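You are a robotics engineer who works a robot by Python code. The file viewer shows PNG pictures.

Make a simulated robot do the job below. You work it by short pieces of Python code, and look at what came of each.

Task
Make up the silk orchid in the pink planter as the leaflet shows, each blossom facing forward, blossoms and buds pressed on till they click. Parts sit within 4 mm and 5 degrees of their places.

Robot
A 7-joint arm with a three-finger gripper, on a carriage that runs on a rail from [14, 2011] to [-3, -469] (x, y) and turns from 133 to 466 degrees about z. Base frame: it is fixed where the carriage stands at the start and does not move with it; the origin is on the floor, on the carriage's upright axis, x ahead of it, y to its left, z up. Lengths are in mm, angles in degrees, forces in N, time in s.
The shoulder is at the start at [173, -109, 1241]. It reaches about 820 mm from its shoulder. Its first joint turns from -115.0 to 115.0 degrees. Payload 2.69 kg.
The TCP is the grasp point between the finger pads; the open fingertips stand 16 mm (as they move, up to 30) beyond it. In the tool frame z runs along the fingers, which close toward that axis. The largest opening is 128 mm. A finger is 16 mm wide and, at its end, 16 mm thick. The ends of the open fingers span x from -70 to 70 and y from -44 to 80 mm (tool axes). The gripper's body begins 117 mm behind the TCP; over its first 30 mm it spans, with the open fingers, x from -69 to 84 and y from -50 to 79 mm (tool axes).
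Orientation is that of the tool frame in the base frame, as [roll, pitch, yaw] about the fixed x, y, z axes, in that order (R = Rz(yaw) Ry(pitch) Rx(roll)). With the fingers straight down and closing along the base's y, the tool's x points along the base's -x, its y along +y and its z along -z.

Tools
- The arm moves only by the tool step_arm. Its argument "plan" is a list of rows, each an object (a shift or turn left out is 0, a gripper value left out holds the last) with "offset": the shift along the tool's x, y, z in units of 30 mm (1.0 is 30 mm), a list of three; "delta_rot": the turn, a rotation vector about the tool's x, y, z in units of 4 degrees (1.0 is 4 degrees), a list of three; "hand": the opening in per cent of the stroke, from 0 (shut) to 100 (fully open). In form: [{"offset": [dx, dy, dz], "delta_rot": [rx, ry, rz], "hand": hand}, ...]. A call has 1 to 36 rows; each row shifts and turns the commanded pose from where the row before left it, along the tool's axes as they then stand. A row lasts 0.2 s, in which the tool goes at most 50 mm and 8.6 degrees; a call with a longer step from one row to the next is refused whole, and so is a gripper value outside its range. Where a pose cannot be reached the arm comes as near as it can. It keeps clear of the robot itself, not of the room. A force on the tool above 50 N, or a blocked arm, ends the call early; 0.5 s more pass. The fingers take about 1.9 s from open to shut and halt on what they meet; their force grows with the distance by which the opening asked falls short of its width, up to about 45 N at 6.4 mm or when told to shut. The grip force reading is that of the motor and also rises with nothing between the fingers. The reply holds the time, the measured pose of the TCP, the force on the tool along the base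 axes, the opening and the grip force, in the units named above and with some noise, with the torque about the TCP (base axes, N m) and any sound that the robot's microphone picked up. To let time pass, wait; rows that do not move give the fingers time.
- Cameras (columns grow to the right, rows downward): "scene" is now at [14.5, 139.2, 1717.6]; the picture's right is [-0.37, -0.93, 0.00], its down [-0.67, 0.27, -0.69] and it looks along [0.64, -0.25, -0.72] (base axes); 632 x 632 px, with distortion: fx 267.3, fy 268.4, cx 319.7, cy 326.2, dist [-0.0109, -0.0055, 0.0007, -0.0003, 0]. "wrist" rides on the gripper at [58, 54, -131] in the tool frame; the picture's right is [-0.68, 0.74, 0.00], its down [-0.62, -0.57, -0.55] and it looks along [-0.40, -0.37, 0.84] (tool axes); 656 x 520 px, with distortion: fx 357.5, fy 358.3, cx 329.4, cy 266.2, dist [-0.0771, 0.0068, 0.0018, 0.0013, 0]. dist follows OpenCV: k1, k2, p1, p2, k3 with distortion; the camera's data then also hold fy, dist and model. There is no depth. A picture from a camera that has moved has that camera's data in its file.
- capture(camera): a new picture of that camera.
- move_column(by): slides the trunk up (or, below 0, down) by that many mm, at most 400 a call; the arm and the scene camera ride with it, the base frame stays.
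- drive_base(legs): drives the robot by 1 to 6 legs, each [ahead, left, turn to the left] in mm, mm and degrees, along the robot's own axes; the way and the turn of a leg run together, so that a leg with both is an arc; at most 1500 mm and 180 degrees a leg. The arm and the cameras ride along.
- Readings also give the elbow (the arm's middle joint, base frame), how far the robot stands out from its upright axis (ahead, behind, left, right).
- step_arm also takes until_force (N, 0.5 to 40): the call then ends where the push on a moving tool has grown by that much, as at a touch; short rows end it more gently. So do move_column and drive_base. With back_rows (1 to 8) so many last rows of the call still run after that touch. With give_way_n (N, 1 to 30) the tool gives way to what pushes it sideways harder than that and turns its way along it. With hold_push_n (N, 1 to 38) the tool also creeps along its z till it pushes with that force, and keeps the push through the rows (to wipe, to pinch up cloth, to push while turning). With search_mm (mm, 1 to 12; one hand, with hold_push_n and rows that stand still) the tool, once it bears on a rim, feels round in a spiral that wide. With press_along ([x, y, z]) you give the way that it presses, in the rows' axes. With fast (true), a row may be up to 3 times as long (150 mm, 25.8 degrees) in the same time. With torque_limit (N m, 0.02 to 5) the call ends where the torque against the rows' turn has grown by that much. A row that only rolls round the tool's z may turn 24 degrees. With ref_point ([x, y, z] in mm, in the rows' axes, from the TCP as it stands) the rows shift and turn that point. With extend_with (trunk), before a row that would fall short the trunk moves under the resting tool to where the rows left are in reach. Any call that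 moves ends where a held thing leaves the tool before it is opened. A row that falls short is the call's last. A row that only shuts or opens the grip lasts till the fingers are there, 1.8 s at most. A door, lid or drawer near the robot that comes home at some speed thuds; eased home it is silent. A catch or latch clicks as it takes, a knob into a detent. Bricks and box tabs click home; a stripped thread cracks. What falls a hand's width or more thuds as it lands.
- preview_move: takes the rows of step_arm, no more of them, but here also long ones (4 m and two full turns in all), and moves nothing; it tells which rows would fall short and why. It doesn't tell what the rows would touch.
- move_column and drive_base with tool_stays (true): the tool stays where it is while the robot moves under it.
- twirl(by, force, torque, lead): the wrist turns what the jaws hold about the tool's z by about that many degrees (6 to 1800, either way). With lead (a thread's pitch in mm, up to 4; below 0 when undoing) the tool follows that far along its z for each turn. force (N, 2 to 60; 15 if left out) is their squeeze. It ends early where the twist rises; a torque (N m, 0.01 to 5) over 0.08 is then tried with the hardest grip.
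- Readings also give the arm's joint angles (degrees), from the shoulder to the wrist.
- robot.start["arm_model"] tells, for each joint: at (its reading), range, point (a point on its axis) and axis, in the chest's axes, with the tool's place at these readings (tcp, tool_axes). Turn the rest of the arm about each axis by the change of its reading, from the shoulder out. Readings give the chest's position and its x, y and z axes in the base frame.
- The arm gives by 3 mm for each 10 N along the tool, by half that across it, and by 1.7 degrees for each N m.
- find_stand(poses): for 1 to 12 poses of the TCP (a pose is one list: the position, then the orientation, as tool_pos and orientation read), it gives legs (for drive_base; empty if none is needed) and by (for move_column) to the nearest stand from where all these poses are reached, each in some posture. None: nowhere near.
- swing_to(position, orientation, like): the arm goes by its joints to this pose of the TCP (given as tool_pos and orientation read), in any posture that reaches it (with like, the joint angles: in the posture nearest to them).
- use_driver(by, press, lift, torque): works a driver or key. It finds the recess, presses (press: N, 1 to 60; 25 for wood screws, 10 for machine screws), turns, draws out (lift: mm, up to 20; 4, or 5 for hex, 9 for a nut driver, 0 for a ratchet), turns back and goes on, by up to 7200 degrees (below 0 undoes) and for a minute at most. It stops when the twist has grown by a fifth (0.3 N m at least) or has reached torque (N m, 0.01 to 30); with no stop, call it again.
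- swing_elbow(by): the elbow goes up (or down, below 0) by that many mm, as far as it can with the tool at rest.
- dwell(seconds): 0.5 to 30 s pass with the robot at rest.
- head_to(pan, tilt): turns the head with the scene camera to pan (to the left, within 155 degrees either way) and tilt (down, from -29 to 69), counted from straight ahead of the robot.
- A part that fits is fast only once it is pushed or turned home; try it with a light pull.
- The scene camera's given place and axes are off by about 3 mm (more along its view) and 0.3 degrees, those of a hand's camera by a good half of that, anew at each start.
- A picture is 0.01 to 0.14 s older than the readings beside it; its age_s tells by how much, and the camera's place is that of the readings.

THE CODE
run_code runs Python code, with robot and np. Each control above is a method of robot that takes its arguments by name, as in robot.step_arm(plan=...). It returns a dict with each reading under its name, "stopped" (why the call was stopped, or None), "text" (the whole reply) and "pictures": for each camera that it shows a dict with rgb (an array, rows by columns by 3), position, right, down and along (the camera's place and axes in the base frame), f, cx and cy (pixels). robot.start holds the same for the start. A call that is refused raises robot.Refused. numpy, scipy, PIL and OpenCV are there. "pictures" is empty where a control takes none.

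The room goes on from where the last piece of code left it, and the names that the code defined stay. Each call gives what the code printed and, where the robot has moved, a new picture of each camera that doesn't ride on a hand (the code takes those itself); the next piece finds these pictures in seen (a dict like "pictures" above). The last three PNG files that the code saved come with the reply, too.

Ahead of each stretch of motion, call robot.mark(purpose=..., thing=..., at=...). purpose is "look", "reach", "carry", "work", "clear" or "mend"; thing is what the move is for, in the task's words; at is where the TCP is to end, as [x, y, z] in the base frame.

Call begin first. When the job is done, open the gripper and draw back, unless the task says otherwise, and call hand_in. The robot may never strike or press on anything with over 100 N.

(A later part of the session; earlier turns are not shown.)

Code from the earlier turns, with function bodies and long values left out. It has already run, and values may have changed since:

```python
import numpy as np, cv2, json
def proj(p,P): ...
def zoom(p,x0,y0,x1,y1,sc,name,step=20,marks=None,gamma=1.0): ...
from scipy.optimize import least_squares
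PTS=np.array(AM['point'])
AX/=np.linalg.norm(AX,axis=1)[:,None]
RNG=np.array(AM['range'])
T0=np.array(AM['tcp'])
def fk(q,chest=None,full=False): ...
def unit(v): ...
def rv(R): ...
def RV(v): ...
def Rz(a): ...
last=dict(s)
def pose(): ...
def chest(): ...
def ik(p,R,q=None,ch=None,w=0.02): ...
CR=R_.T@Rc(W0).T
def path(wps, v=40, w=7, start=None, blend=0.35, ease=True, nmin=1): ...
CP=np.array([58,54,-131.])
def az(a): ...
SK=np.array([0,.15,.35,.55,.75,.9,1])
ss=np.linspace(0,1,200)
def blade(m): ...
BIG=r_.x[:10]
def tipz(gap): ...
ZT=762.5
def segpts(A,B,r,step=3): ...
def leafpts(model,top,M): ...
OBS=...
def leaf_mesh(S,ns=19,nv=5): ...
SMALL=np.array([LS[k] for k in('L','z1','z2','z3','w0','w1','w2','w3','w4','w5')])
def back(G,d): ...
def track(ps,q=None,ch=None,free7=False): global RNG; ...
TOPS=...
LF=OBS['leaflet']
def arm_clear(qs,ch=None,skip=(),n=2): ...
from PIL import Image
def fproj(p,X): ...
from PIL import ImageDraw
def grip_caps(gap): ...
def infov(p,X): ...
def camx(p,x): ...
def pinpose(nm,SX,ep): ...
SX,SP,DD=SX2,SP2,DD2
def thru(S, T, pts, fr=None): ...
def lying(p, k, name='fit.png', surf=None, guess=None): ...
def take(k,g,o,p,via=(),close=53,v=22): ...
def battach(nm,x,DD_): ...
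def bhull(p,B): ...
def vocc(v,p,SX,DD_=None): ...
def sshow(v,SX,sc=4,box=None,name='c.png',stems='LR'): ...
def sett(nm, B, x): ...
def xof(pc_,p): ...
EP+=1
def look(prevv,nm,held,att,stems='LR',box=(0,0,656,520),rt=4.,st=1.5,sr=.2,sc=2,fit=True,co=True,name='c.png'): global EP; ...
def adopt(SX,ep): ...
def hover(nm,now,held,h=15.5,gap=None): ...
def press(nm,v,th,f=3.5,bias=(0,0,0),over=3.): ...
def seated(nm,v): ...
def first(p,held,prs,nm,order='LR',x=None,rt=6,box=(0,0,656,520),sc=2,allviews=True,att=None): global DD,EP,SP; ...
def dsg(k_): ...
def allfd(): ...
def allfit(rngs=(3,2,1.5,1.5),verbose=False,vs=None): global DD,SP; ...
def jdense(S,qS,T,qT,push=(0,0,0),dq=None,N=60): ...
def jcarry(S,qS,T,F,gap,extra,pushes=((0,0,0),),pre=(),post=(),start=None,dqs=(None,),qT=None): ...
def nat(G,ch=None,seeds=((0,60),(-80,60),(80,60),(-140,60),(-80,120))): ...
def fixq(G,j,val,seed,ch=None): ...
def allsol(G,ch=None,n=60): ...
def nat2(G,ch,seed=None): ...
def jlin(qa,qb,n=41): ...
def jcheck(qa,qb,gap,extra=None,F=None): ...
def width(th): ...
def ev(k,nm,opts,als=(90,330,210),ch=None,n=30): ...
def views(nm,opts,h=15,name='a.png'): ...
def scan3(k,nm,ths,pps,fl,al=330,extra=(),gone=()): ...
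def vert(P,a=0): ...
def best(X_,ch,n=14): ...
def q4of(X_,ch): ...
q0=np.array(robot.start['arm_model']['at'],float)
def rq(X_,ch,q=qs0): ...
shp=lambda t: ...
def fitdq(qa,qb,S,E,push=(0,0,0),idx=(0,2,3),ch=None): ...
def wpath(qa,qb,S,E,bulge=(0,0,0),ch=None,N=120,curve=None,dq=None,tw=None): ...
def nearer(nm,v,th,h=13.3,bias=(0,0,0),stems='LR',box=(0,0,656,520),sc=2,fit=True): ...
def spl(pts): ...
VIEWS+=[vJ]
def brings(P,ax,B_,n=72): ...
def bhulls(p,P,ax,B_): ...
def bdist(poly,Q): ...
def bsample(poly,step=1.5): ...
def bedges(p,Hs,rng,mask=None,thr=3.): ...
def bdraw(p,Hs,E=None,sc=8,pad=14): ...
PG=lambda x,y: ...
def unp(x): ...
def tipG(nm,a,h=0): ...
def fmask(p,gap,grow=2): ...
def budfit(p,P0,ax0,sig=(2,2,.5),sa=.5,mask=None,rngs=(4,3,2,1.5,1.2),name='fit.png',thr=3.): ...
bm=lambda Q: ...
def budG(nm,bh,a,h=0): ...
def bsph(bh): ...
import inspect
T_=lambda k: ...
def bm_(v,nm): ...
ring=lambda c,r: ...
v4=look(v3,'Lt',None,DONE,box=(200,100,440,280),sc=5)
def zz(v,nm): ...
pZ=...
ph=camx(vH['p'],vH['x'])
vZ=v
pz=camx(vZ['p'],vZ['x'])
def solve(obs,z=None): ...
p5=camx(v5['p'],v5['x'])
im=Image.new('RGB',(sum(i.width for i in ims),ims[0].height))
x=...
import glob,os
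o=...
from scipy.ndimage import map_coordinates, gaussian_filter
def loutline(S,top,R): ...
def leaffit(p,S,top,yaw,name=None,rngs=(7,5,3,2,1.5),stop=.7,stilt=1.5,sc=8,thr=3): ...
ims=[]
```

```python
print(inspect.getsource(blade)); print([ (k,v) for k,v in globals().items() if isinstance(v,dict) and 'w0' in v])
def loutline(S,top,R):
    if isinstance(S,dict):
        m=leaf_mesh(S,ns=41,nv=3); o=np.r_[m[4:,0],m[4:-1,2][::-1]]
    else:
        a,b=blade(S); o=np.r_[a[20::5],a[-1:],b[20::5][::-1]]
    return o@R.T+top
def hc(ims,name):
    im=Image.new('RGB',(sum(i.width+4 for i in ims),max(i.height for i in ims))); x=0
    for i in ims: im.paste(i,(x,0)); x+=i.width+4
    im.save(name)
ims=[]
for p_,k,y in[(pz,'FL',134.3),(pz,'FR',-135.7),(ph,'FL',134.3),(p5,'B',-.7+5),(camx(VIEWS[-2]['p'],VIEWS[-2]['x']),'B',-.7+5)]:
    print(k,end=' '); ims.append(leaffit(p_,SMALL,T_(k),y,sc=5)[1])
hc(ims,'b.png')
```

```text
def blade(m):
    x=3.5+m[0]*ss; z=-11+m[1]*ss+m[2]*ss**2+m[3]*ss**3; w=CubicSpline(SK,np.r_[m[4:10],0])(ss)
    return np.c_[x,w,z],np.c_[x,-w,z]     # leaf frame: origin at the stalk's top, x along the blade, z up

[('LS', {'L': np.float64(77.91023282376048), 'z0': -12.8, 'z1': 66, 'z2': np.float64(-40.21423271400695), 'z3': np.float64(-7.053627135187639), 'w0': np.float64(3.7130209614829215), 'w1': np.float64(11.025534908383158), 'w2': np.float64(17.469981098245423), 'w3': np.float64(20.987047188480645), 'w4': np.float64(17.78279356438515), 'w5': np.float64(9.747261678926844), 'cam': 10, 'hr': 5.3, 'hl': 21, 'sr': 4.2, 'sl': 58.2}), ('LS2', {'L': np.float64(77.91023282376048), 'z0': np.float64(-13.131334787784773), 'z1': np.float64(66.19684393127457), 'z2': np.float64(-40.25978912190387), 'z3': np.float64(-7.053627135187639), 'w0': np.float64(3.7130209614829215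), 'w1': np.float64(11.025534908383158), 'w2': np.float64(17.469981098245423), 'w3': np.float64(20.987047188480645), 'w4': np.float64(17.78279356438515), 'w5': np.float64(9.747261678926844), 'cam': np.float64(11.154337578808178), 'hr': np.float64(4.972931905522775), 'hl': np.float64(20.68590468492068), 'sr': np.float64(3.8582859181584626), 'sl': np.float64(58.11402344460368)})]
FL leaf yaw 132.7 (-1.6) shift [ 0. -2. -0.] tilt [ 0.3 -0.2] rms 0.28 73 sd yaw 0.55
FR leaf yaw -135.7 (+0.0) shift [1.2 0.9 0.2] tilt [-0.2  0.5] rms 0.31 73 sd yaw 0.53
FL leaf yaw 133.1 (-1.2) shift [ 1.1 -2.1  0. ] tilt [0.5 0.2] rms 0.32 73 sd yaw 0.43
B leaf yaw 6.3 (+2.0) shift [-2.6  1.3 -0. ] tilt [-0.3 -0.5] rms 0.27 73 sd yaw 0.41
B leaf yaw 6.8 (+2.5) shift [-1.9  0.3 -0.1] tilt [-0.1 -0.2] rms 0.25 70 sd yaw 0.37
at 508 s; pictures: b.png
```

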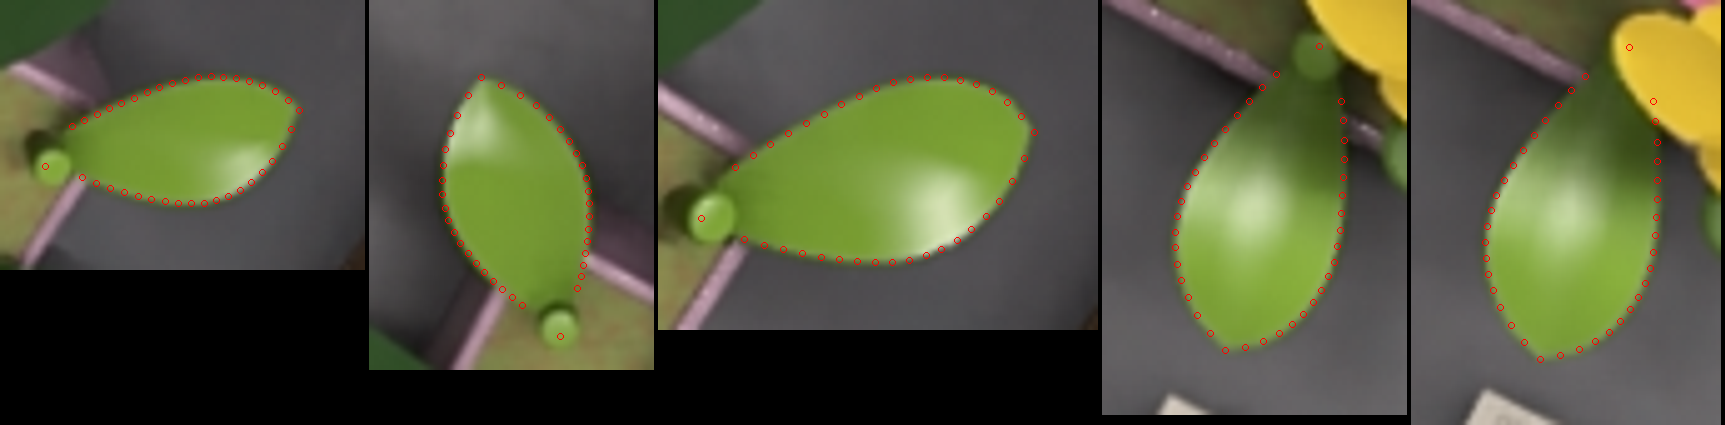

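```python
import io,contextlib
cands=[(k,v) for k,v in list(globals().items()) if isinstance(v,dict) and 'rgb' in v and v['rgb'].shape[1]==656]
cands+=[('VIEW%d'%i,camx(v['p'],v['x'])) for i,v in enumerate(VIEWS)]
print([k for k in pZ.keys()])
seen_=set(); ims=[]
for k,p_ in cands:
    if id(p_['rgb']) in seen_: continue
    seen_.add(id(p_['rgb']))
    O=loutline(SMALL,T_('B'),Rz(3))
    if not infov(p_,O).all(): continue
    uv=fproj(p_,O); c=uv.mean(0).astype(int)
    if not(5<c[0]<650 and 5<c[1]<515): continue
    col=p_['rgb'][c[1]-2:c[1]+3,c[0]-2:c[0]+3].reshape(-1,3).mean(0)
    if col[1]-col[2]<25 or col[1]<col[0]: continue
    try:
        print(k,p_['position'].round(),end=' '); x,im=leaffit(p_,SMALL,T_('B'),3.,sc=2.5,stop=3); ImageDraw.Draw(im).text((2,2),k,fill=(255,255,0)); ims.append(im.resize((int(im.width*220/im.height),220)))
    except Exception as e: print('fail',e)
n=7
for j in range(0,len(ims),n): hc(ims[j:j+n],'r%d.png'%(j//n))
rows_=[Image.open('r%d.png'%j) for j in range((len(ims)+n-1)//n)]
im=Image.new('RGB',(max(i.width for i in rows_),224*len(rows_)))
for j,i in enumerate(rows_): im.paste(i,(0,224*j)); 
for j in range(len(rows_)): os.remove('r%d.png'%j)
im.save('b.png')
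```

```text
['position', 'right', 'down', 'along', 'f', 'cx', 'cy', 'fy', 'dist', 'model', 'age_s', 'rgb', 'tool', 'gap']
p_ [ 520. -211. 1338.] leaf yaw 6.5 (+3.5) shift [-2.2  0.5  0.2] tilt [-0.  -0.5] rms 0.25 70 sd yaw 0.41
wp [ 346. -236.  906.] leaf yaw 6.4 (+3.4) shift [ 6.6 -1.6 -0.8] tilt [ 0.3 -0.8] rms 0.40 51 sd yaw 0.59
p [ 550. -370. 1345.] leaf yaw 9.9 (+6.9) shift [-1.5 -2.5  2.7] tilt [ 2.4 -0.6] rms 0.49 56 sd yaw 1.13
W_r2 [ 642. -153. 1130.] leaf yaw 3.3 (+0.3) shift [-2.   7.   2.7] tilt [ 0.2 -1.7] rms 0.41 73 sd yaw 0.77
cg [ 447. -334.  987.] leaf yaw 3.7 (+0.7) shift [-1.   0.1 -1.8] tilt [-4.8 -2.1] rms 0.49 45 sd yaw 0.39
W_g6 [ 615. -385. 1028.] leaf yaw 6.0 (+3.0) shift [-3.9 -7.7  0.8] tilt [-1.7 -1.4] rms 0.47 48 sd yaw 1.04
Wp [ 589. -449. 1003.] leaf yaw 8.4 (+5.4) shift [-1.9 -6.7  2.1] tilt [-2.3 -0.4] rms 0.51 66 sd yaw 0.77
W_g7 [ 617. -390. 1018.] leaf yaw 3.3 (+0.3) shift [-4.4 -3.  -4.3] tilt [-1.  -5.6] rms 0.54 55 sd yaw 1.24
W_g8 [ 617. -390. 1019.] leaf yaw 3.9 (+0.9) shift [-2.8 -3.6 -3.4] tilt [-1.2 -5. ] rms 0.52 55 sd yaw 1.17
W_g9 [ 615. -389.  982.] leaf yaw 4.2 (+1.2) shift [-3.2 -2.5 -4.9] tilt [-0.7 -4.9] rms 0.50 55 sd yaw 1.43
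W_g10 [ 615. -389.  983.] leaf yaw 4.8 (+1.8) shift [-3.3 -3.1 -4.5] tilt [-0.8 -4.5] rms 0.47 55 sd yaw 1.22
W_g11 [ 585. -462. 1031.] leaf yaw 8.3 (+5.3) shift [-2.4 -8.  -0.1] tilt [-1.2 -0.7] rms 0.47 65 sd yaw 0.81
W_b6 [ 586. -452.  987.] leaf yaw 9.2 (+6.2) shift [-3.1 -8.2 -1. ] tilt [-1.6 -0.5] rms 0.58 67 sd yaw 0.79
W_b7 [ 585. -454.  978.] leaf yaw 9.0 (+6.0) shift [-2.9 -7.7 -1.3] tilt [-1.3 -0.7] rms 0.60 67 sd yaw 0.81
W_b8 [ 587. -455.  952.] leaf yaw 8.4 (+5.4) shift [-1.4 -4.  -3.3] tilt [-0.9 -1.8] rms 0.59 67 sd yaw 1.39
W_b9 [ 351. -316. 1023.] leaf yaw 8.0 (+5.0) shift [  7.1   2.2 -12.5] tilt [ 5.7 -4.3] rms 0.49 63 sd yaw 0.41
W_b10 [ 380. -323. 1008.] leaf yaw 6.4 (+3.4) shift [-0.6 -1.1 -4.9] tilt [-1.1  2.3] rms 0.52 55 sd yaw 0.47
W_b11 [ 417. -328.  995.] leaf yaw 5.7 (+2.7) shift [-11.3  -2.2   1.7] tilt [-5.5  4.2] rms 0.60 50 sd yaw 0.38
W_b12 [ 442. -334.  987.] leaf yaw 4.4 (+1.4) shift [-5.2  0.4 -3.3] tilt [-3.2 -2.6] rms 0.33 48 sd yaw 0.35
W_b14 [ 440. -333.  992.] leaf yaw 5.1 (+2.1) shift [-4.9  1.4 -4.8] tilt [-0.8 -3.5] rms 0.37 59 sd yaw 0.32
W_b15 [ 441. -336. 1026.] leaf yaw 4.3 (+1.3) shift [-2.9  0.9 -1.2] tilt [-0.9 -0.2] rms 0.36 55 sd yaw 0.40
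W_b16 [ 661. -448. 1039.] leaf yaw 10.3 (+7.3) shift [-1.  -6.4 -1.4] tilt [-1.2 -0.7] rms 0.43 57 sd yaw 1.19
W_b17 [ 661. -445. 1024.] leaf yaw 10.6 (+7.6) shift [-0.3 -7.1 -0.9] tilt [-1.9 -0.1] rms 0.45 61 sd yaw 0.90
W_b18 [ 662. -449.  989.] leaf yaw 11.3 (+8.3) shift [ 0.9 -7.4  0.6] tilt [-1.6  0.3] rms 0.61 62 sd yaw 1.02
pAc [ 508. -346. 1133.] leaf yaw 4.7 (+1.7) shift [0.8 2.8 0.2] tilt [-1.4  3.3] rms 0.44 36 sd yaw 0.45
p5 [ 529. -200. 1367.] leaf yaw 6.1 (+3.1) shift [-3.   1.5  0.8] tilt [-0.3 -0.6] rms 0.26 73 sd yaw 0.41
VIEW7 [ 423. -238. 1079.] leaf yaw 5.0 (+2.0) shift [-2.1  0.5 -2.2] tilt [-0.9 -1.8] rms 0.54 73 sd yaw 0.29
VIEW8 [ 447. -248. 1072.] leaf yaw 5.4 (+2.4) shift [-2.3  0.3 -3.3] tilt [-0.3 -2.4] rms 0.53 72 sd yaw 0.28
VIEW9 [ 444. -246. 1057.] leaf yaw 5.1 (+2.1) shift [-2.8  0.6 -3.4] tilt [-0.6 -2.5] rms 0.50 71 sd yaw 0.27
VIEW16 [ 543. -161. 1226.] leaf yaw 5.1 (+2.1) shift [-2.7  2.4  0.7] tilt [-0.  -0.5] rms 0.31 66 sd yaw 0.41
VIEW17 [ 553. -193. 1203.] leaf yaw 5.9 (+2.9) shift [-3.   1.7  0.1] tilt [-0.1 -0.5] rms 0.33 64 sd yaw 0.39
VIEW25 [ 530. -146. 1305.] leaf yaw 5.1 (+2.1) shift [-2.2  2.8  0.5] tilt [ 0.3 -0.2] rms 0.31 61 sd yaw 0.53
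VIEW26 [ 546. -157. 1279.] leaf yaw 5.8 (+2.8) shift [-3.   2.2  0.6] tilt [-0.1 -0.8] rms 0.29 62 sd yaw 0.59
at 508 s; pictures: b.png
```

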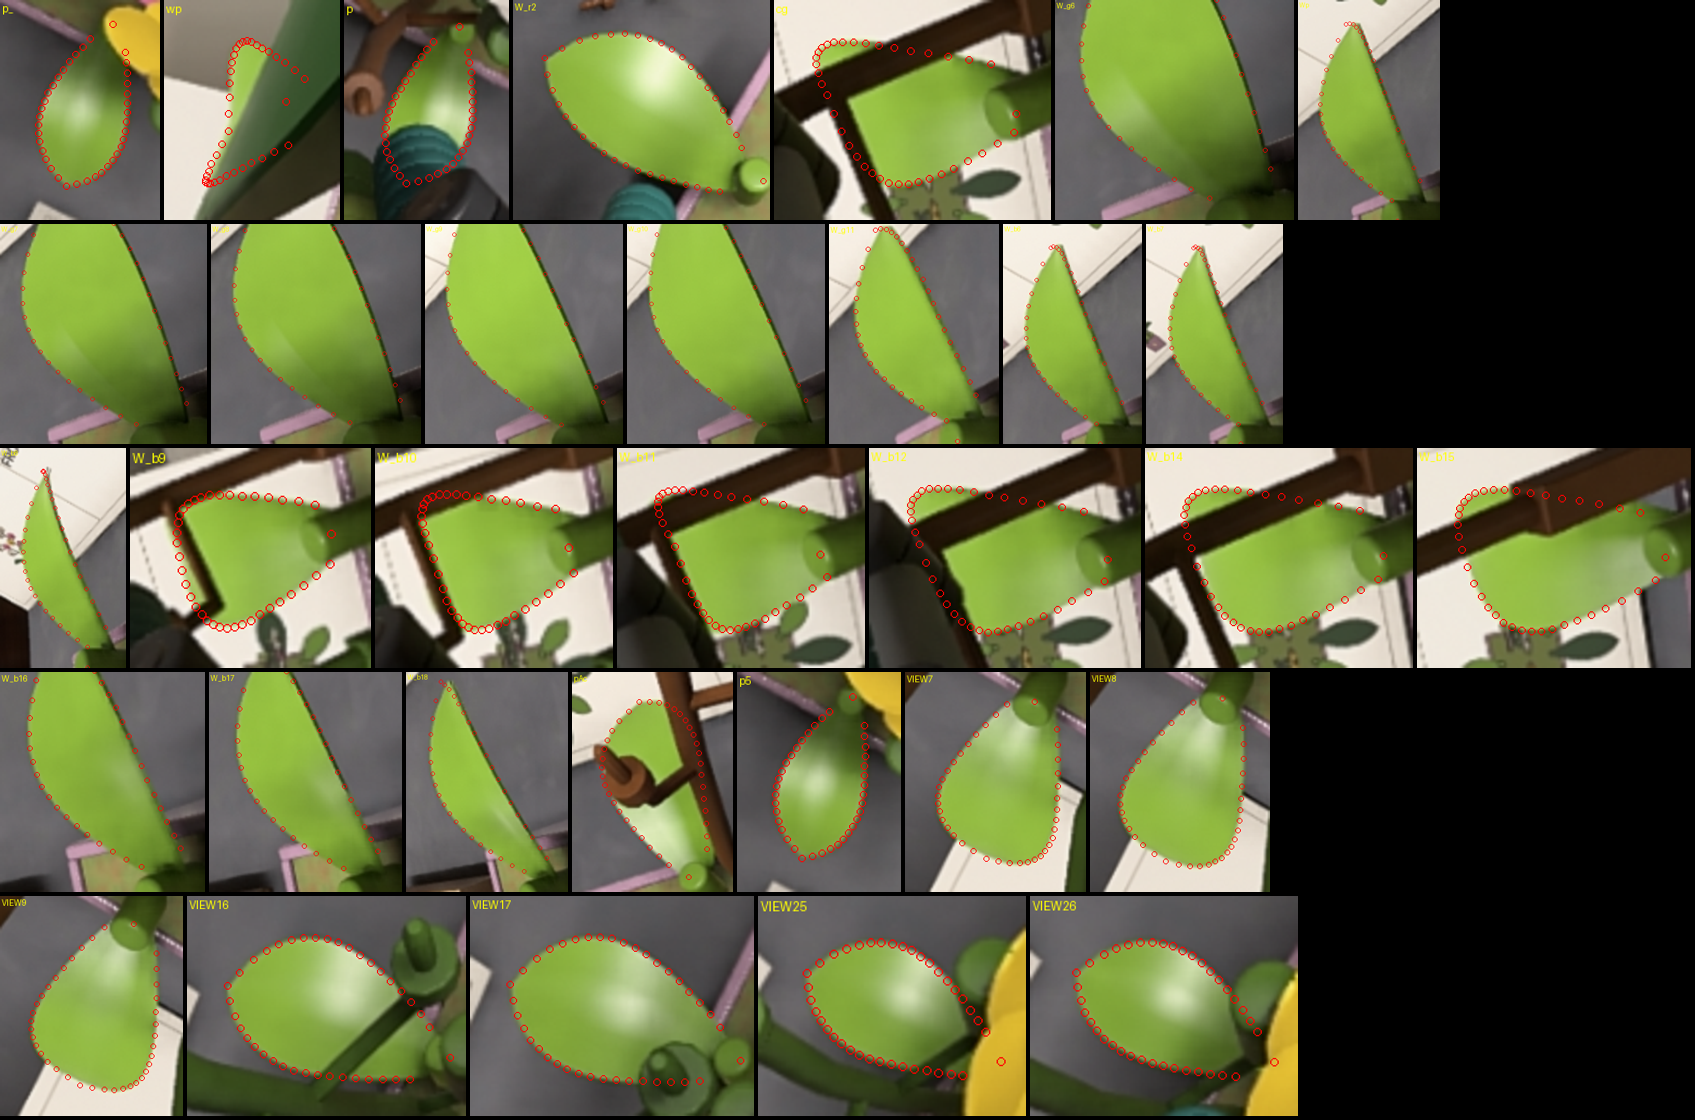

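```python
import cv2
o=OBS['leaflet']; print(o[:,:3].min(0),o[:,:3].max(0))
A_=np.array([777.5,0,762.]); e_u=np.array([0,-1.,0]); e_v=unit(np.array([937-776,0,1028-762.5]))
def rectl(p,u0,u1,v0,v1,sc=6):
    U,V=np.meshgrid(np.arange(u0,u1,1/sc),np.arange(v1,v0,-1/sc)); X=A_+U[...,None]*e_u+V[...,None]*e_v
    uv=fproj(p,X.reshape(-1,3)).reshape(U.shape+(2,)).astype(np.float32); return Image.fromarray(cv2.remap(p['rgb'],uv[...,0],uv[...,1],cv2.INTER_CUBIC))
rectl(pz,-170,280,-10,320,2).save('a.png')
res=[]
C_=A_+e_u*160+e_v*50
for k,p_ in cands:
    if infov(p_,C_[None]).all(): 
        d=C_-p_['position']; res.append((np.linalg.norm(d)/abs(unit(d)@np.cross(e_u,e_v))**.5,k))
print(sorted(res)[:40])
```

```text
[ 777.53 -265.    761.88] [ 936.19  153.   1023.53]
[(np.float64(211.02932353608762), 'D1'), (np.float64(301.7932745207733), 'W2c'), (np.float64(353.2744362381275), 'A8'), (np.float64(353.73545372959217), 'A7'), (np.float64(361.34334891850625), 'W3'), (np.float64(367.8840405576187), 'E6'), (np.float64(368.73561043960297), 'A6'), (np.float64(374.3006269273422), 'C6'), (np.float64(390.05219907786824), 'A5c'), (np.float64(390.11976282721366), 'A5'), (np.float64(393.3264405414435), 'D5'), (np.float64(393.659879669644), 'R2p'), (np.float64(395.62532600625065), 'W_r2'), (np.float64(397.12269223560355), 'D0'), (np.float64(404.0643794760862), 'W_g9'), (np.float64(404.39595801316267), 'W_g10'), (np.float64(405.5556736222685), 'E5'), (np.float64(405.90378511702903), 'C5c'), (np.float64(406.29849575650377), 'C5'), (np.float64(417.8234806504707), 'W7'), (np.float64(420.9087291819141), 'A1c'), (np.float64(421.7327238614724), 'A4'), (np.float64(422.6771033663555), 'A4c'), (np.float64(423.23007932170026), 'W_r3'), (np.float64(424.2130677266986), 'W_g7'), (np.float64(424.3976290306687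), 'W_g8'), (np.float64(425.84305772976154), 'W_g6'), (np.float64(426.1435768118889), 'pW'), (np.float64(435.48403735170297), 'Wb0'), (np.float64(438.3006260893069), 'W_b1'), (np.float64(441.3325119681397), 'W_b0'), (np.float64(452.5468706768882), 'VIEW9'), (np.float64(456.78489727580336), 'cg'), (np.float64(458.85273620831885), 'VIEW8'), (np.float64(460.5061464360102), 'W_b12'), (np.float64(461.63424504336695), 'W_b13'), (np.float64(463.20283574538695), 'W_b14'), (np.float64(473.1535717679221), 'Wb15'), (np.float64(474.54029739958975), 'Wb11'), (np.float64(477.79813825642475), 'W_b15')]
at 508 s; pictures: a.png
```

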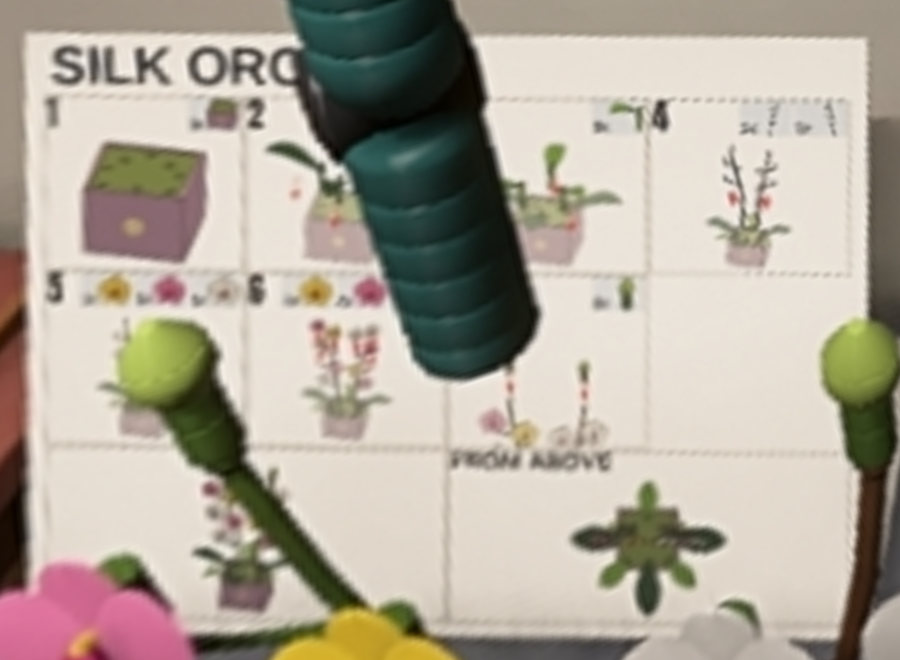

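```python
D_=dict(cands); ims=[]
for k in('D1','W2c','A8','W_r2'):
    im=rectl(D_[k],105,205,0,90,4); d=ImageDraw.Draw(im); d.text((2,2),k,fill=(255,0,0)); ims.append(im)
hc(ims,'a.png')
ims=[]
for p_,k,y in[(pz,'F',179.3),(pz,'R',-90.7),(ph,'F',179.3),(D_['VIEW16'],'L',89.3),(D_['VIEW7'],'L',89.3)]:
    try: print(k,end=' '); ims.append(leaffit(p_,BIG,T_(k),y,sc=3,thr=2,stop=2)[1])
    except Exception as e: print(e)
hc(ims,'b.png')
# planter rim from above
def recth(p,z,x0,x1,y0,y1,sc=4):
    Y,X=np.meshgrid(np.arange(y1,y0,-1/sc),np.arange(x1,x0,-1/sc)); P=np.stack([X,Y,0*X+z],-1)
    uv=fproj(p,P.reshape(-1,3)).reshape(X.shape+(2,)).astype(np.float32); return Image.fromarray(cv2.remap(p['rgb'],uv[...,0],uv[...,1],cv2.INTER_CUBIC))
print(OBS['planter'][:,:3].min(0),OBS['planter'][:,:3].max(0))
im=recth(p5,883,560,730,-330,-170,5); d=ImageDraw.Draw(im)
for a in(-.7,4.3):
    d.line([((-170+252.7)*5,(730-630)*5),((-170+252.7-85*np.sin(np.radians(a)))*5,(100-85*np.cos(np.radians(a)))*5)],fill=(255,0,0))
im.save('z.png')
```

```text
F leaf yaw 180.8 (+1.5) shift [ 0.3  1.1 -2.7] tilt [-0.5  0.2] rms 0.28 72 sd yaw 0.41
R leaf yaw -90.2 (+0.5) shift [ 1.1 -0.1 -0.6] tilt [0.3 0.9] rms 0.27 61 sd yaw 0.47
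F leaf yaw 181.1 (+1.8) shift [-0.7  0.7 -0.4] tilt [-1.9 -0.4] rms 0.21 55 sd yaw 0.61
L leaf yaw 87.6 (-1.7) shift [ 0.3  1.1 -5.1] tilt [-0.1  0.1] rms 0.44 29 sd yaw 0.39
L leaf yaw 87.9 (-1.4) shift [1.6 0.5 0.2] tilt [-0.7  1.1] rms 0.25 60 sd yaw 0.55
[ 518.  -317.5  762.5] [ 649.  -186.5  853.5]
at 508 s; pictures: a.png, b.png, z.png
```

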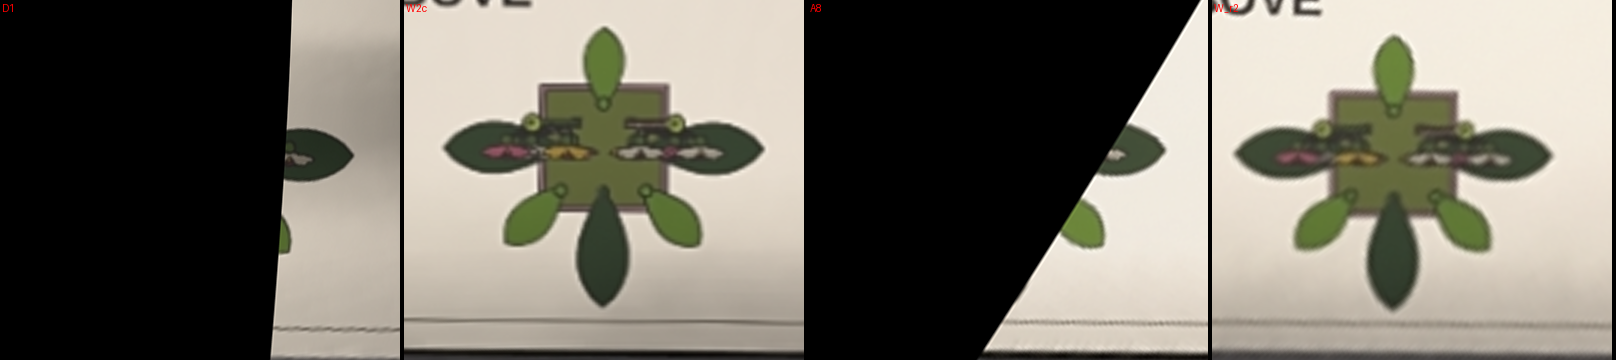

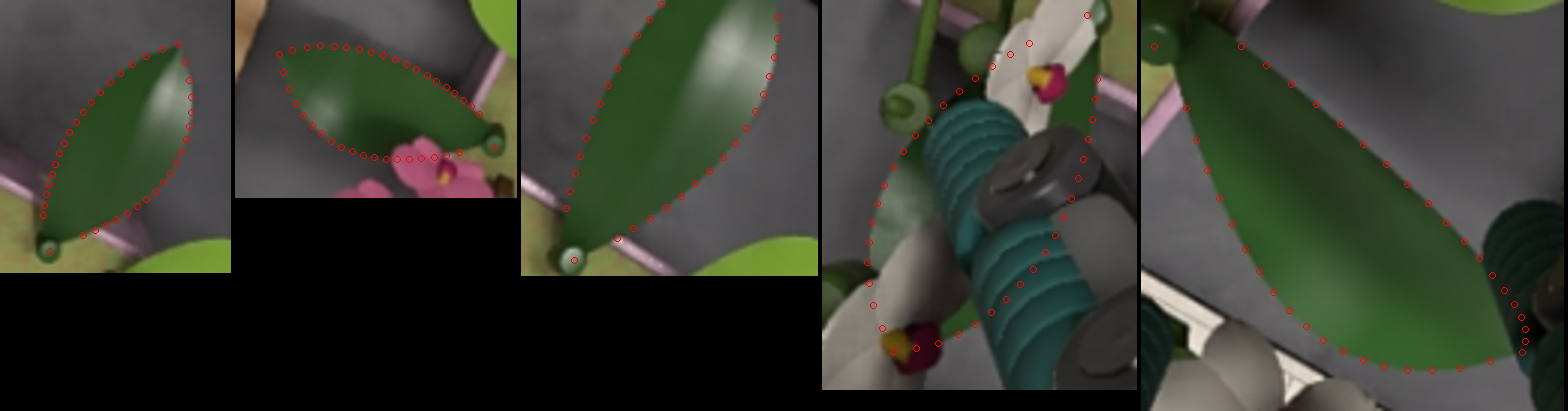

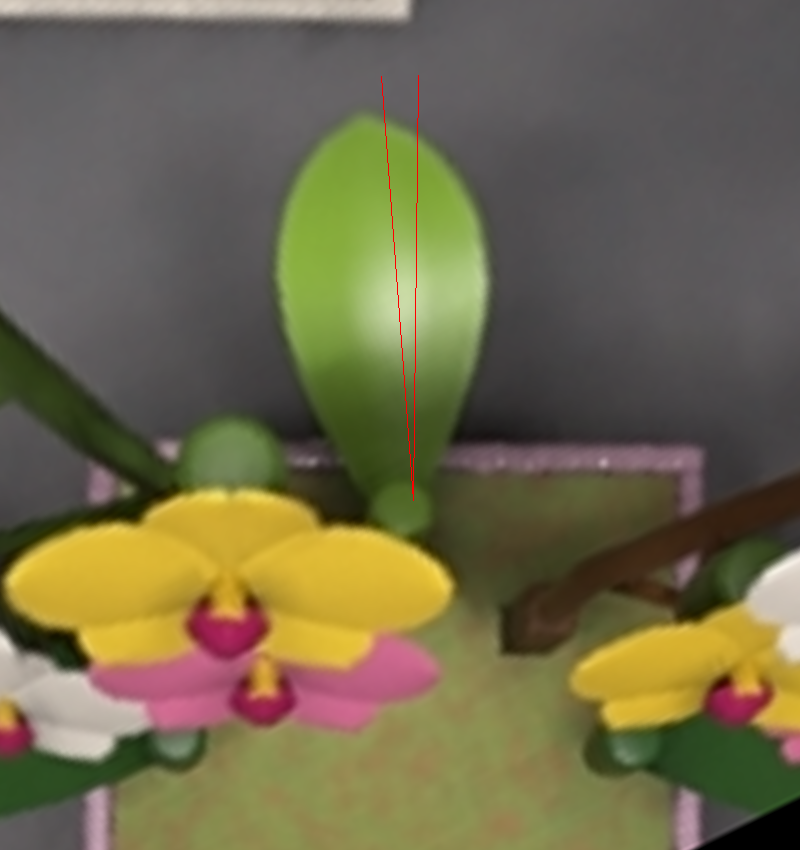

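```python
print({k:(v[:,:3].min(0).round().tolist(),v[:,:3].max(0).round().tolist()) for k,v in OBS.items() if k in('block','wall','pegboard','leaflet','teal')}); print(RNG,CP)
```

```text
{'block': ([789.0, -633.0, 762.0], [890.0, -374.0, 803.0]), 'pegboard': ([410.0, -661.0, 762.0], [698.0, -442.0, 775.0]), 'leaflet': ([778.0, -265.0, 762.0], [936.0, 153.0, 1024.0]), 'teal': ([500.0, -900.0, 778.0], [976.0, -703.0, 797.0]), 'wall': ([985.0, -900.0, 760.0], [985.0, -308.0, 1090.0])}
[[-112.  112.]
 [-135.  135.]
 [ -18.  155.]
 [   2.  147.]
 [-164.  164.]
 [-164.  164.]
 [-172.  172.]] [  58.   54. -131.]
at 508 s; pictures: none, as the robot has not moved
```

```python
adopt(SX,EP)
for nm,k in(('Lt','bud1'),('Rt','bud2')):
    c_,z_=pinpose(nm,SX,EP); OBS[k]=np.concatenate([segpts(c_+z_*1,c_+z_*20,6.5),segpts(c_+z_*28,c_+z_*37,9.5)])
topB=T_('B')+[-1.5,.5,0]; yB=6.3
OBS['leafB']=leafpts(SMALL,topB,Rz(yB))
OBS['wall2']=np.array([[985,y,z,0] for y in np.arange(-900,200,10.) for z in np.arange(760,1500,10.)])
def mind(G,gap,keys,sel=None):
    out=[]
    for k in keys:
        P=OBS[k]; b=(1e9,'')
        for nm,A,B,r in grip_caps(gap):
            A=G[0]+G[1]@A; d=G[1]@(B)+G[0]-A; t=np.clip((P[:,:3]-A)@d/(d@d+1e-9),0,1); c=(np.linalg.norm(P[:,:3]-A-t[:,None]*d,axis=1)-P[:,3]).min()-r
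            if c<b[0]: b=(round(float(c),1),k,nm)
        out.append(b)
    return sorted(out)
KEYS=['stemL','stemR','bud1','bud2','L3','L4','L5','R3','R4','R5','planter','leaflet','wall2','leafL']
qn=np.array(last['joint angles']); out=[]
Cn=np.array([686,-203,885.])
for ya in(60,90,120,150,180):
  for tx in(0,10,20,30):
    for ty in(0,15,30,45):
        u=unit(np.array([np.tan(np.radians(tx)),-np.tan(np.radians(ty)),1.])); cr=np.cross([0,0,1.],u); R=(RV(np.degrees(np.arcsin(np.linalg.norm(cr)))*unit(cr)) if tx or ty else np.eye(3))@vert((0,0,0),ya)[1]
        G=(Cn-R@[0,0,12.],R); q_,e=ik(*G,qn,None,w=.01)
        if e>.5: continue
        m=mind(G,8,KEYS)[0]; a=arm_clear([q_],n=1)[0]
        out.append((min(m[0],a[0]),ya,tx,ty,m,a[:3],q_.round().tolist()))
for o in sorted(out,reverse=True)[:30]: print(o)
```

```text
(24.6, 60, 30, 15, (30.3, 'planter', 'tip330'), (24.6, 'L1', 'j6'), [-38.0, -6.0, 105.0, 48.0, 109.0, -79.0, -10.0])
(17.6, 60, 20, 45, (17.6, 'stemR', 'camera'), (20.0, 'L1', 'j6'), [-30.0, -16.0, 98.0, 61.0, 105.0, -75.0, 28.0])
(16.3, 60, 20, 30, (16.3, 'stemR', 'camera'), (24.5, 'leafL', 'j6'), [-37.0, -8.0, 106.0, 48.0, 108.0, -81.0, 11.0])
(15.9, 60, 30, 0, (29.2, 'planter', 'tip90'), (15.9, 'leafL', 'j6'), [-43.0, -2.0, 115.0, 31.0, 110.0, -85.0, -26.0])
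(15.6, 90, 30, 0, (29.0, 'planter', 'tip90'), (15.6, 'leafF', 'j6'), [22.0, -77.0, 104.0, 55.0, 84.0, -74.0, 0.0])
(15.6, 60, 30, 30, (28.9, 'planter', 'tip330'), (15.6, 'L3', 'j6'), [-34.0, -11.0, 98.0, 59.0, 107.0, -73.0, 4.0])
(13.8, 60, 20, 15, (29.3, 'planter', 'tip90'), (13.8, 'leafL', 'j6'), [-44.0, -1.0, 119.0, 24.0, 110.0, -87.0, -10.0])
(12.7, 90, 30, 15, (29.0, 'planter', 'tip90'), (12.7, 'leafF', 'j6'), [26.0, -80.0, 105.0, 51.0, 84.0, -73.0, 11.0])
(10.0, 120, 30, 0, (29.2, 'planter', 'tip90'), (10.0, 'R1', 'j6'), [61.0, -99.0, 119.0, 21.0, 27.0, -44.0, 15.0])
(6.4, 90, 30, 30, (29.2, 'planter', 'tip90'), (6.4, 'leafF', 'j6'), [28.0, -83.0, 108.0, 46.0, 85.0, -73.0, 23.0])
(3.5, 60, 30, 45, (28.4, 'planter', 'tip330'), (3.5, 'L3', 'j6'), [-27.0, -18.0, 92.0, 68.0, 103.0, -67.0, 20.0])
(1.8, 60, 10, 45, (1.8, 'stemR', 'camera'), (23.4, 'leafL', 'j6'), [-36.0, -10.0, 106.0, 49.0, 108.0, -82.0, 32.0])
(-3.3, 90, 30, 45, (29.7, 'planter', 'tip90'), (-3.3, 'leafF', 'j6'), [28.0, -83.0, 112.0, 39.0, 87.0, -75.0, 36.0])
(-6.0, 60, 0, 45, (-6.0, 'stemR', 'camera'), (13.1, 'leafL', 'j6'), [-44.0, -0.0, 121.0, 21.0, 111.0, -87.0, 25.0])
(-15.4, 120, 30, 15, (28.0, 'planter', 'tip90'), (-15.4, 'leafFR', 'j6'), [53.0, -92.0, 128.0, 11.0, 32.0, -52.0, 27.0])
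(-17.2, 90, 20, 0, (27.3, 'planter', 'tip90'), (-17.2, 'leafF', 'j6'), [19.0, -75.0, 116.0, 39.0, 86.0, -84.0, 1.0])
(-17.5, 90, 20, 15, (27.4, 'planter', 'tip90'), (-17.5, 'leafF', 'j6'), [20.0, -76.0, 117.0, 36.0, 87.0, -83.0, 14.0])
(-18.7, 90, 20, 30, (27.9, 'planter', 'tip90'), (-18.7, 'leafF', 'j6'), [19.0, -75.0, 119.0, 32.0, 89.0, -84.0, 26.0])
(-19.7, 90, 20, 45, (28.6, 'planter', 'tip90'), (-19.7, 'leafFL', 'j6'), [17.0, -73.0, 122.0, 28.0, 91.0, -85.0, 40.0])
(-22.4, 120, 20, 0, (27.9, 'planter', 'tip90'), (-22.4, 'leafFR', 'j6'), [50.0, -90.0, 129.0, 13.0, 31.0, -56.0, 14.0])
(-24.2, 120, 30, 45, (26.5, 'planter', 'tip90'), (-24.2, 'leafF', 'j6'), [-14.0, -13.0, 127.0, 52.0, 148.0, 120.0, -172.0])
(-27.7, 120, 20, 30, (26.1, 'planter', 'tip90'), (-27.7, 'planter', 'j6'), [13.0, -51.0, 145.0, 3.0, 41.0, -82.0, 48.0])
(-30.2, 90, 10, 0, (26.2, 'planter', 'tip90'), (-30.2, 'leafFL', 'j6'), [6.0, -59.0, 131.0, 20.0, 84.0, -92.0, 3.0])
(-32.8, 120, 10, 15, (26.1, 'planter', 'tip90'), (-32.8, 'planter', 'j6'), [8.0, -42.0, 146.0, 5.0, 35.0, -87.0, 38.0])
(-33.7, 90, 10, 15, (16.8, 'stemR', 'camera'), (-33.7, 'leafFL', 'j6'), [3.0, -57.0, 132.0, 18.0, 87.0, -92.0, 16.0])
(-37.0, 90, 10, 30, (23.5, 'stemR', 'camera'), (-37.0, 'leafFL', 'j6'), [1.0, -55.0, 133.0, 16.0, 89.0, -93.0, 29.0])
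(-37.7, 150, 20, 0, (29.7, 'planter', 'tip210'), (-37.7, 'leafR', 'j6'), [15.0, -25.0, 128.0, 27.0, 105.0, 90.0, -172.0])
(-37.7, 120, 30, 30, (27.1, 'planter', 'tip90'), (-37.7, 'leafFR', 'j6'), [38.0, -79.0, 137.0, 5.0, 39.0, -64.0, 41.0])
(-38.6, 120, 0, 0, (25.4, 'stemL', 'palm'), (-38.6, 'planter', 'j6'), [2.0, -29.0, 145.0, 9.0, 27.0, -93.0, 28.0])
(-40.3, 90, 10, 45, (27.8, 'planter', 'tip90'), (-40.3, 'leafFL', 'j6'), [-2.0, -52.0, 133.0, 15.0, 92.0, -93.0, 43.0])
at 508 s; pictures: none, as the robot has not moved
```

```python
p_,R_,J=fk(qn,chest(),True); print(p_,np.round(J)); print(pose()[0])
G=vert(Cn,70); print(G); q_,e=ik(*G,qn,None,w=.01); print(q_,e,np.round(fk(q_,chest(),True)[2]))
u=unit(np.array([np.tan(np.radians(20)),-np.tan(np.radians(15)),1.])); cr=np.cross([0,0,1.],u); R=RV(np.degrees(np.arcsin(np.linalg.norm(cr)))*unit(cr))@vert((0,0,0),60)[1]; print(R)
q_,e=ik(Cn,R,qn,None,w=.01); print(q_,e,np.round(fk(q_,chest(),True)[2]))
```

```text
[ 464.41 -355.71 1291.84] [[  58. -465. 1183.]
 [ 208. -512. 1263.]
 [ 208. -512. 1283.]
 [ 261. -482. 1566.]
 [ 329. -443. 1592.]
 [ 466. -365. 1572.]
 [ 465. -362. 1502.]]
[ 462.8 -354.7 1291.4]
(array([ 686., -203.,  885.]), array([[-0.34, -0.94,  0.  ],
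       [-0.94,  0.34,  0.  ],
       [ 0.  ,  0.  , -1.  ]]))
[-41.76   0.01 135.03  15.55  88.23 -96.35   2.51] 31.791038474340947 [[  58. -465. 1183.]
 [ 173. -358. 1263.]
 [ 173. -358. 1283.]
 [ 303. -236. 1055.]
 [ 353. -190. 1008.]
 [ 410. -137.  869.]
 [ 477. -155.  877.]]
[[-0.51 -0.79 -0.33]
 [-0.86  0.45  0.24]
 [-0.05  0.41 -0.91]]
[-44.38   0.   123.69  15.73 110.94 -85.38 -14.75] 2.7610569094975843 [[  58. -465. 1183.]
 [ 168. -352. 1263.]
 [ 168. -352. 1283.]
 [ 322. -196. 1095.]
 [ 374. -142. 1061.]
 [ 446.  -68.  941.]
 [ 506. -102.  927.]]
at 508 s; pictures: none, as the robot has not moved
```

```python
import time
S=camx(vZ['p'],vZ['x'])['tool']
def leanR(ya,th,ph_):
    # th: lean from upright, ph_: azimuth toward which the wrist leans
    return RV(th*np.array([-np.sin(np.radians(ph_)),np.cos(np.radians(ph_)),0]))@vert((0,0,0),ya)[1]
LO=loutline(SMALL,topB,Rz(yB)); 
def leafedge(yaw):
    a,b=blade(SMALL); return np.r_[a[::2],b[::2],((a+b)/2)[::4]]@Rz(yaw).T+topB
def gapto(G,gap,P):
    b=(1e9,'')
    for nm,A,B,r in grip_caps(gap):
        A=G[0]+G[1]@A; d=G[1]@(B)+G[0]-A; t=np.clip((P-A)@d/(d@d+1e-9),0,1); dd=np.linalg.norm(P-A-t[:,None]*d,axis=1); c=dd.min()-r
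        if c<b[0]: b=(c,nm,P[dd.argmin()].round(1),float(t[dd.argmin()]))
    return b
def touchpose(R,gap,yaw,xc=688,dz=-6):
    # lowest fingertip's centre at x=xc, dz from the blade's edge height; slide in from +y until touching
    tips_=[R@(az(a)*(gap/2+8)+[0,0,tipz(gap)]) for a in(90,210,330)]; t_=min(tips_,key=lambda v:v[2]+v[1]); P=leafedge(yaw); lo,hi=-235,-160
    mk=lambda y:(np.array([xc,y,886.5+dz])-t_,R)
    for _ in range(14):
        y=(lo+hi)/2
        if gapto(mk(y),gap,P)[0]>0: hi=y
        else: lo=y
    return mk(hi)
out=[]; t0=time.time()
for th in(40,50,60):
  for ph_ in(-110,-95,-80):
    for ya in(0,30,60,90,120,150):
        R=leanR(ya,th,ph_); G=touchpose(R,8,yB); Gb=back(G,150) if False else (G[0]-R[:,2]*110+[0,0,40],R)
        W=thru(S,Gb,[(560,-470,1200),(670,-440,1060)])+[Gb,G]; tr=track(path(W,start=S,v=70,w=14))
        if tr[:,7].max()>1: continue
        m=mind(G,8,KEYS)[0]; a=arm_clear(tr[-3:],n=1)[0]
        out.append((min(m[0],a[0]),th,ph_,ya,m,a[:3],tr[-1,:7].round().tolist()))
print(time.time()-t0,len(out))
for o in sorted(out,reverse=True)[:30]: print(o)
```

```text
32.03016901016235 7
(1.6, 50, -80, 60, (11.2, 'stemR', 'camera'), (1.6, 'L4', 'j6'), [-6.0, -47.0, 107.0, 38.0, -108.0, 83.0, 156.0])
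(-0.9, 40, -80, 60, (-0.9, 'stemR', 'camera'), (1.5, 'L3', 'j6'), [-19.0, -33.0, 114.0, 29.0, -114.0, 90.0, 145.0])
(-7.5, 60, -80, 60, (15.0, 'stemR', 'camera'), (-7.5, 'L4', 'j6'), [-1.0, -53.0, 102.0, 43.0, -103.0, 76.0, 166.0])
(-13.1, 50, -95, 60, (-13.1, 'stemR', 'camera'), (15.6, 'leafL', 'j6'), [-30.0, -18.0, 120.0, 21.0, -118.0, 93.0, 157.0])
(-25.2, 60, -95, 60, (-25.2, 'stemR', 'camera'), (20.7, 'L3', 'j6'), [-22.0, -30.0, 116.0, 24.0, -112.0, 90.0, 166.0])
(-29.5, 50, -80, 90, (35.2, 'planter', 'tip90'), (-29.5, 'leafFL', 'j6'), [8.0, -64.0, 128.0, 21.0, -141.0, 93.0, 172.0])
(-33.1, 40, -80, 90, (29.5, 'stemR', 'camera'), (-33.1, 'leafFL', 'j6'), [1.0, -55.0, 127.0, 30.0, -148.0, 99.0, 167.0])
at 508 s; pictures: none, as the robot has not moved
```

```python
am=robot.start['arm_model']; print({k:v for k,v in am.items() if k!='joints'} if isinstance(am,dict) else am)
for cand in(np.array(am['tool_axes'],float).T,np.array(am['tool_axes'],float)):
    R0=cand; p_,R_=fk(qn,chest()); print(rv(R_@pose()[1].T).round(2))
R0=np.array(am['tool_axes'],float).T
print(T0,q0, AX.shape,PTS.shape, ZT, CP, CR.round(2), ss.shape, SK)
```

```text
{'at': [43.86, 20.25, 29.12, 83.98, -22.43, 79.07, -86.53], 'range': [[-112.0, 112.0], [-135.0, 135.0], [-18.0, 155.0], [2.0, 147.0], [-164.0, 164.0], [-164.0, 164.0], [-172.0, 172.0]], 'point': [[60.0, 0.0, -100.0], [173.2, -108.8, -20.0], [173.2, -108.8, 0.0], [247.6, -262.1, 233.8], [283.6, -336.2, 236.9], [347.3, -467.4, 174.7], [347.3, -467.4, 104.7]], 'axis': [[0.0, 0.0, -1.0], [0.0, 0.0, -1.0], [0.8996, 0.4368, 0.0], [0.8996, 0.4368, 0.0], [0.4017, -0.8275, -0.3923], [0.8644, 0.0523, -0.5001], [0.0001, 0.0, -1.0]], 'slides': [False, False, False, False, False, False, False], 'tcp': [347.3, -467.4, -105.3], 'tool_axes': [[-1.0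, 0.0, -0.0001], [0.0, 1.0, 0.0], [0.0001, 0.0, -1.0]]}
[-0.06 -0.22 -0.12]
[-0.07 -0.22 -0.12]
[ 347.3 -467.4 -105.3] [ 43.86  20.25  29.12  83.98 -22.43  79.07 -86.53] (7, 3) (7, 3) 762.5 [  58.   54. -131.] [[-0.68 -0.62 -0.4 ]
 [ 0.74 -0.57 -0.37]
 [ 0.   -0.55  0.84]] (200,) [0.   0.15 0.35 0.55 0.75 0.9  1.  ]
at 508 s; pictures: none, as the robot has not moved
```

```python
out=[]; t0=time.time()
for th in(35,45,55,65):
  for ph_ in(-110,-95,-80):
    for ya in(60,90,120,150):
        R=leanR(ya,th,ph_); G=touchpose(R,8,yB); Gb=(G[0]-R[:,2]*110+[0,0,40],R)
        W=thru(S,Gb,[(560,-470,1200),(670,-440,1060)])+[Gb,G]; tr=track(path(W,start=S,v=70,w=14))
        if tr[:,7].max()>1: print('x',th,ph_,ya,round(tr[-1,7]),end='; '); continue
        m=mind(G,8,KEYS)[0]; a=arm_clear(tr[-3:],n=1)[0]
        out.append((min(m[0],a[0]),th,ph_,ya,m,a[:3],tr[-1,:7].round().tolist()))
print(time.time()-t0,len(out))
for o in sorted(out,reverse=True)[:30]: print(o)
```

```text
x 35 -80 60 3; x 35 -80 150 11; x 45 -95 150 9; x 45 -80 60 10; x 45 -80 90 7; x 45 -80 120 5; x 45 -80 150 25; x 55 -110 150 19; x 55 -95 150 28; x 55 -80 60 19; x 55 -80 90 16; x 55 -80 120 15; x 55 -80 150 41; x 65 -110 120 5; x 65 -110 150 41; x 65 -95 120 8; x 65 -95 150 47; x 65 -80 60 31; x 65 -80 90 29; x 65 -80 120 27; x 65 -80 150 57; 31.941219806671143 27
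(32.2, 55, -95, 120, (32.2, 'stemR', 'palm'), (35.7, 'R5', 'fore2'), [19.0, -26.0, 105.0, 23.0, 47.0, 71.0, -172.0])
(28.4, 45, -95, 120, (28.4, 'stemR', 'palm'), (30.6, 'R5', 'fore2'), [18.0, -27.0, 93.0, 39.0, 44.0, 60.0, -167.0])
(16.8, 55, -95, 90, (16.8, 'stemR', 'camera'), (31.2, 'R3', 'j6'), [20.0, -28.0, 96.0, 44.0, 57.0, 65.0, -153.0])
(15.5, 65, -95, 90, (15.5, 'stemR', 'prox90'), (33.9, 'R5', 'fore2'), [13.0, -17.0, 107.0, 30.0, 58.0, 77.0, -159.0])
(12.5, 35, -95, 120, (27.8, 'stemR', 'palm'), (12.5, 'bud2', 'fore2'), [15.0, -29.0, 88.0, 42.0, 33.0, 55.0, -153.0])
(11.3, 35, -80, 120, (26.4, 'planter', 'tip90'), (11.3, 'bud2', 'fore2'), [3.0, -12.0, 95.0, 26.0, 18.0, 77.0, -150.0])
(11.2, 35, -95, 150, (24.5, 'stemR', 'wrist'), (11.2, 'bud2', 'fore2'), [26.0, -43.0, 97.0, 22.0, 24.0, 63.0, -172.0])
(9.6, 45, -95, 90, (9.6, 'stemR', 'camera'), (24.8, 'R5', 'fore2'), [21.0, -32.0, 89.0, 49.0, 51.0, 56.0, -141.0])
(5.4, 35, -95, 90, (5.4, 'stemR', 'camera'), (5.9, 'bud2', 'fore2'), [18.0, -33.0, 85.0, 51.0, 38.0, 50.0, -125.0])
(5.2, 35, -80, 90, (20.9, 'stemR', 'camera'), (5.2, 'bud2', 'fore2'), [-4.0, -4.0, 98.0, 19.0, 14.0, 82.0, -121.0])
(-2.2, 55, -110, 120, (-2.2, 'stemR', 'wrist'), (0.1, 'R3', 'j6'), [50.0, -67.0, 105.0, 23.0, 65.0, 48.0, -172.0])
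(-2.6, 45, -110, 120, (-2.6, 'stemR', 'palm'), (-2.0, 'stemR', 'j6'), [41.0, -59.0, 90.0, 46.0, 64.0, 40.0, -172.0])
(-6.4, 35, -110, 120, (-5.9, 'stemR', 'wrist'), (-6.4, 'stemR', 'j6'), [29.0, -49.0, 83.0, 54.0, 48.0, 36.0, -156.0])
(-9.7, 45, -110, 150, (-9.7, 'stemR', 'palm'), (-8.8, 'R5', 'fore2'), [50.0, -70.0, 107.0, 6.0, 36.0, 52.0, -172.0])
(-10.4, 45, -95, 60, (-10.4, 'stemR', 'camera'), (27.8, 'R5', 'fore2'), [17.0, -27.0, 89.0, 49.0, 50.0, 57.0, -112.0])
(-12.3, 35, -110, 150, (-11.7, 'stemR', 'wrist'), (-12.3, 'stemR', 'j6'), [39.0, -61.0, 90.0, 39.0, 36.0, 41.0, -172.0])
(-13.4, 55, -95, 60, (-13.4, 'stemR', 'camera'), (34.3, 'R5', 'fore2'), [16.0, -23.0, 96.0, 43.0, 55.0, 66.0, -123.0])
(-13.7, 65, -110, 60, (-13.7, 'stemR', 'palm'), (-7.4, 'stemR', 'j6'), [31.0, -44.0, 97.0, 58.0, 95.0, 62.0, -161.0])
(-15.7, 45, -110, 60, (-15.7, 'stemR', 'palm'), (-13.9, 'stemR', 'j6'), [33.0, -51.0, 84.0, 62.0, 78.0, 39.0, -129.0])
(-16.0, 65, -110, 90, (-16.0, 'stemR', 'palm'), (-8.4, 'stemR', 'j6'), [47.0, -64.0, 105.0, 35.0, 89.0, 55.0, -172.0])
(-16.1, 55, -110, 60, (-16.1, 'stemR', 'palm'), (-11.5, 'R3', 'j6'), [34.0, -49.0, 89.0, 62.0, 90.0, 50.0, -149.0])
(-17.9, 45, -110, 90, (-17.9, 'stemR', 'palm'), (-17.6, 'stemR', 'j6'), [38.0, -57.0, 86.0, 58.0, 76.0, 38.0, -155.0])
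(-18.3, 35, -110, 60, (-17.8, 'stemR', 'wrist'), (-18.3, 'stemR', 'j6'), [26.0, -46.0, 80.0, 62.0, 57.0, 33.0, -104.0])
(-18.5, 55, -110, 90, (-18.5, 'R3', 'palm'), (-15.1, 'stemR', 'j6'), [43.0, -60.0, 93.0, 54.0, 87.0, 47.0, -171.0])
(-19.9, 65, -95, 60, (-19.9, 'stemR', 'camera'), (30.0, 'R5', 'fore2'), [8.0, -11.0, 108.0, 27.0, 56.0, 78.0, -128.0])
(-21.7, 35, -95, 60, (-21.7, 'stemR', 'camera'), (5.7, 'bud2', 'fore2'), [15.0, -28.0, 85.0, 51.0, 38.0, 51.0, -96.0])
(-22.7, 35, -110, 90, (-22.5, 'stemR', 'wrist'), (-22.7, 'stemR', 'j6'), [31.0, -52.0, 81.0, 60.0, 56.0, 33.0, -131.0])
at 508 s; pictures: none, as the robot has not moved
```

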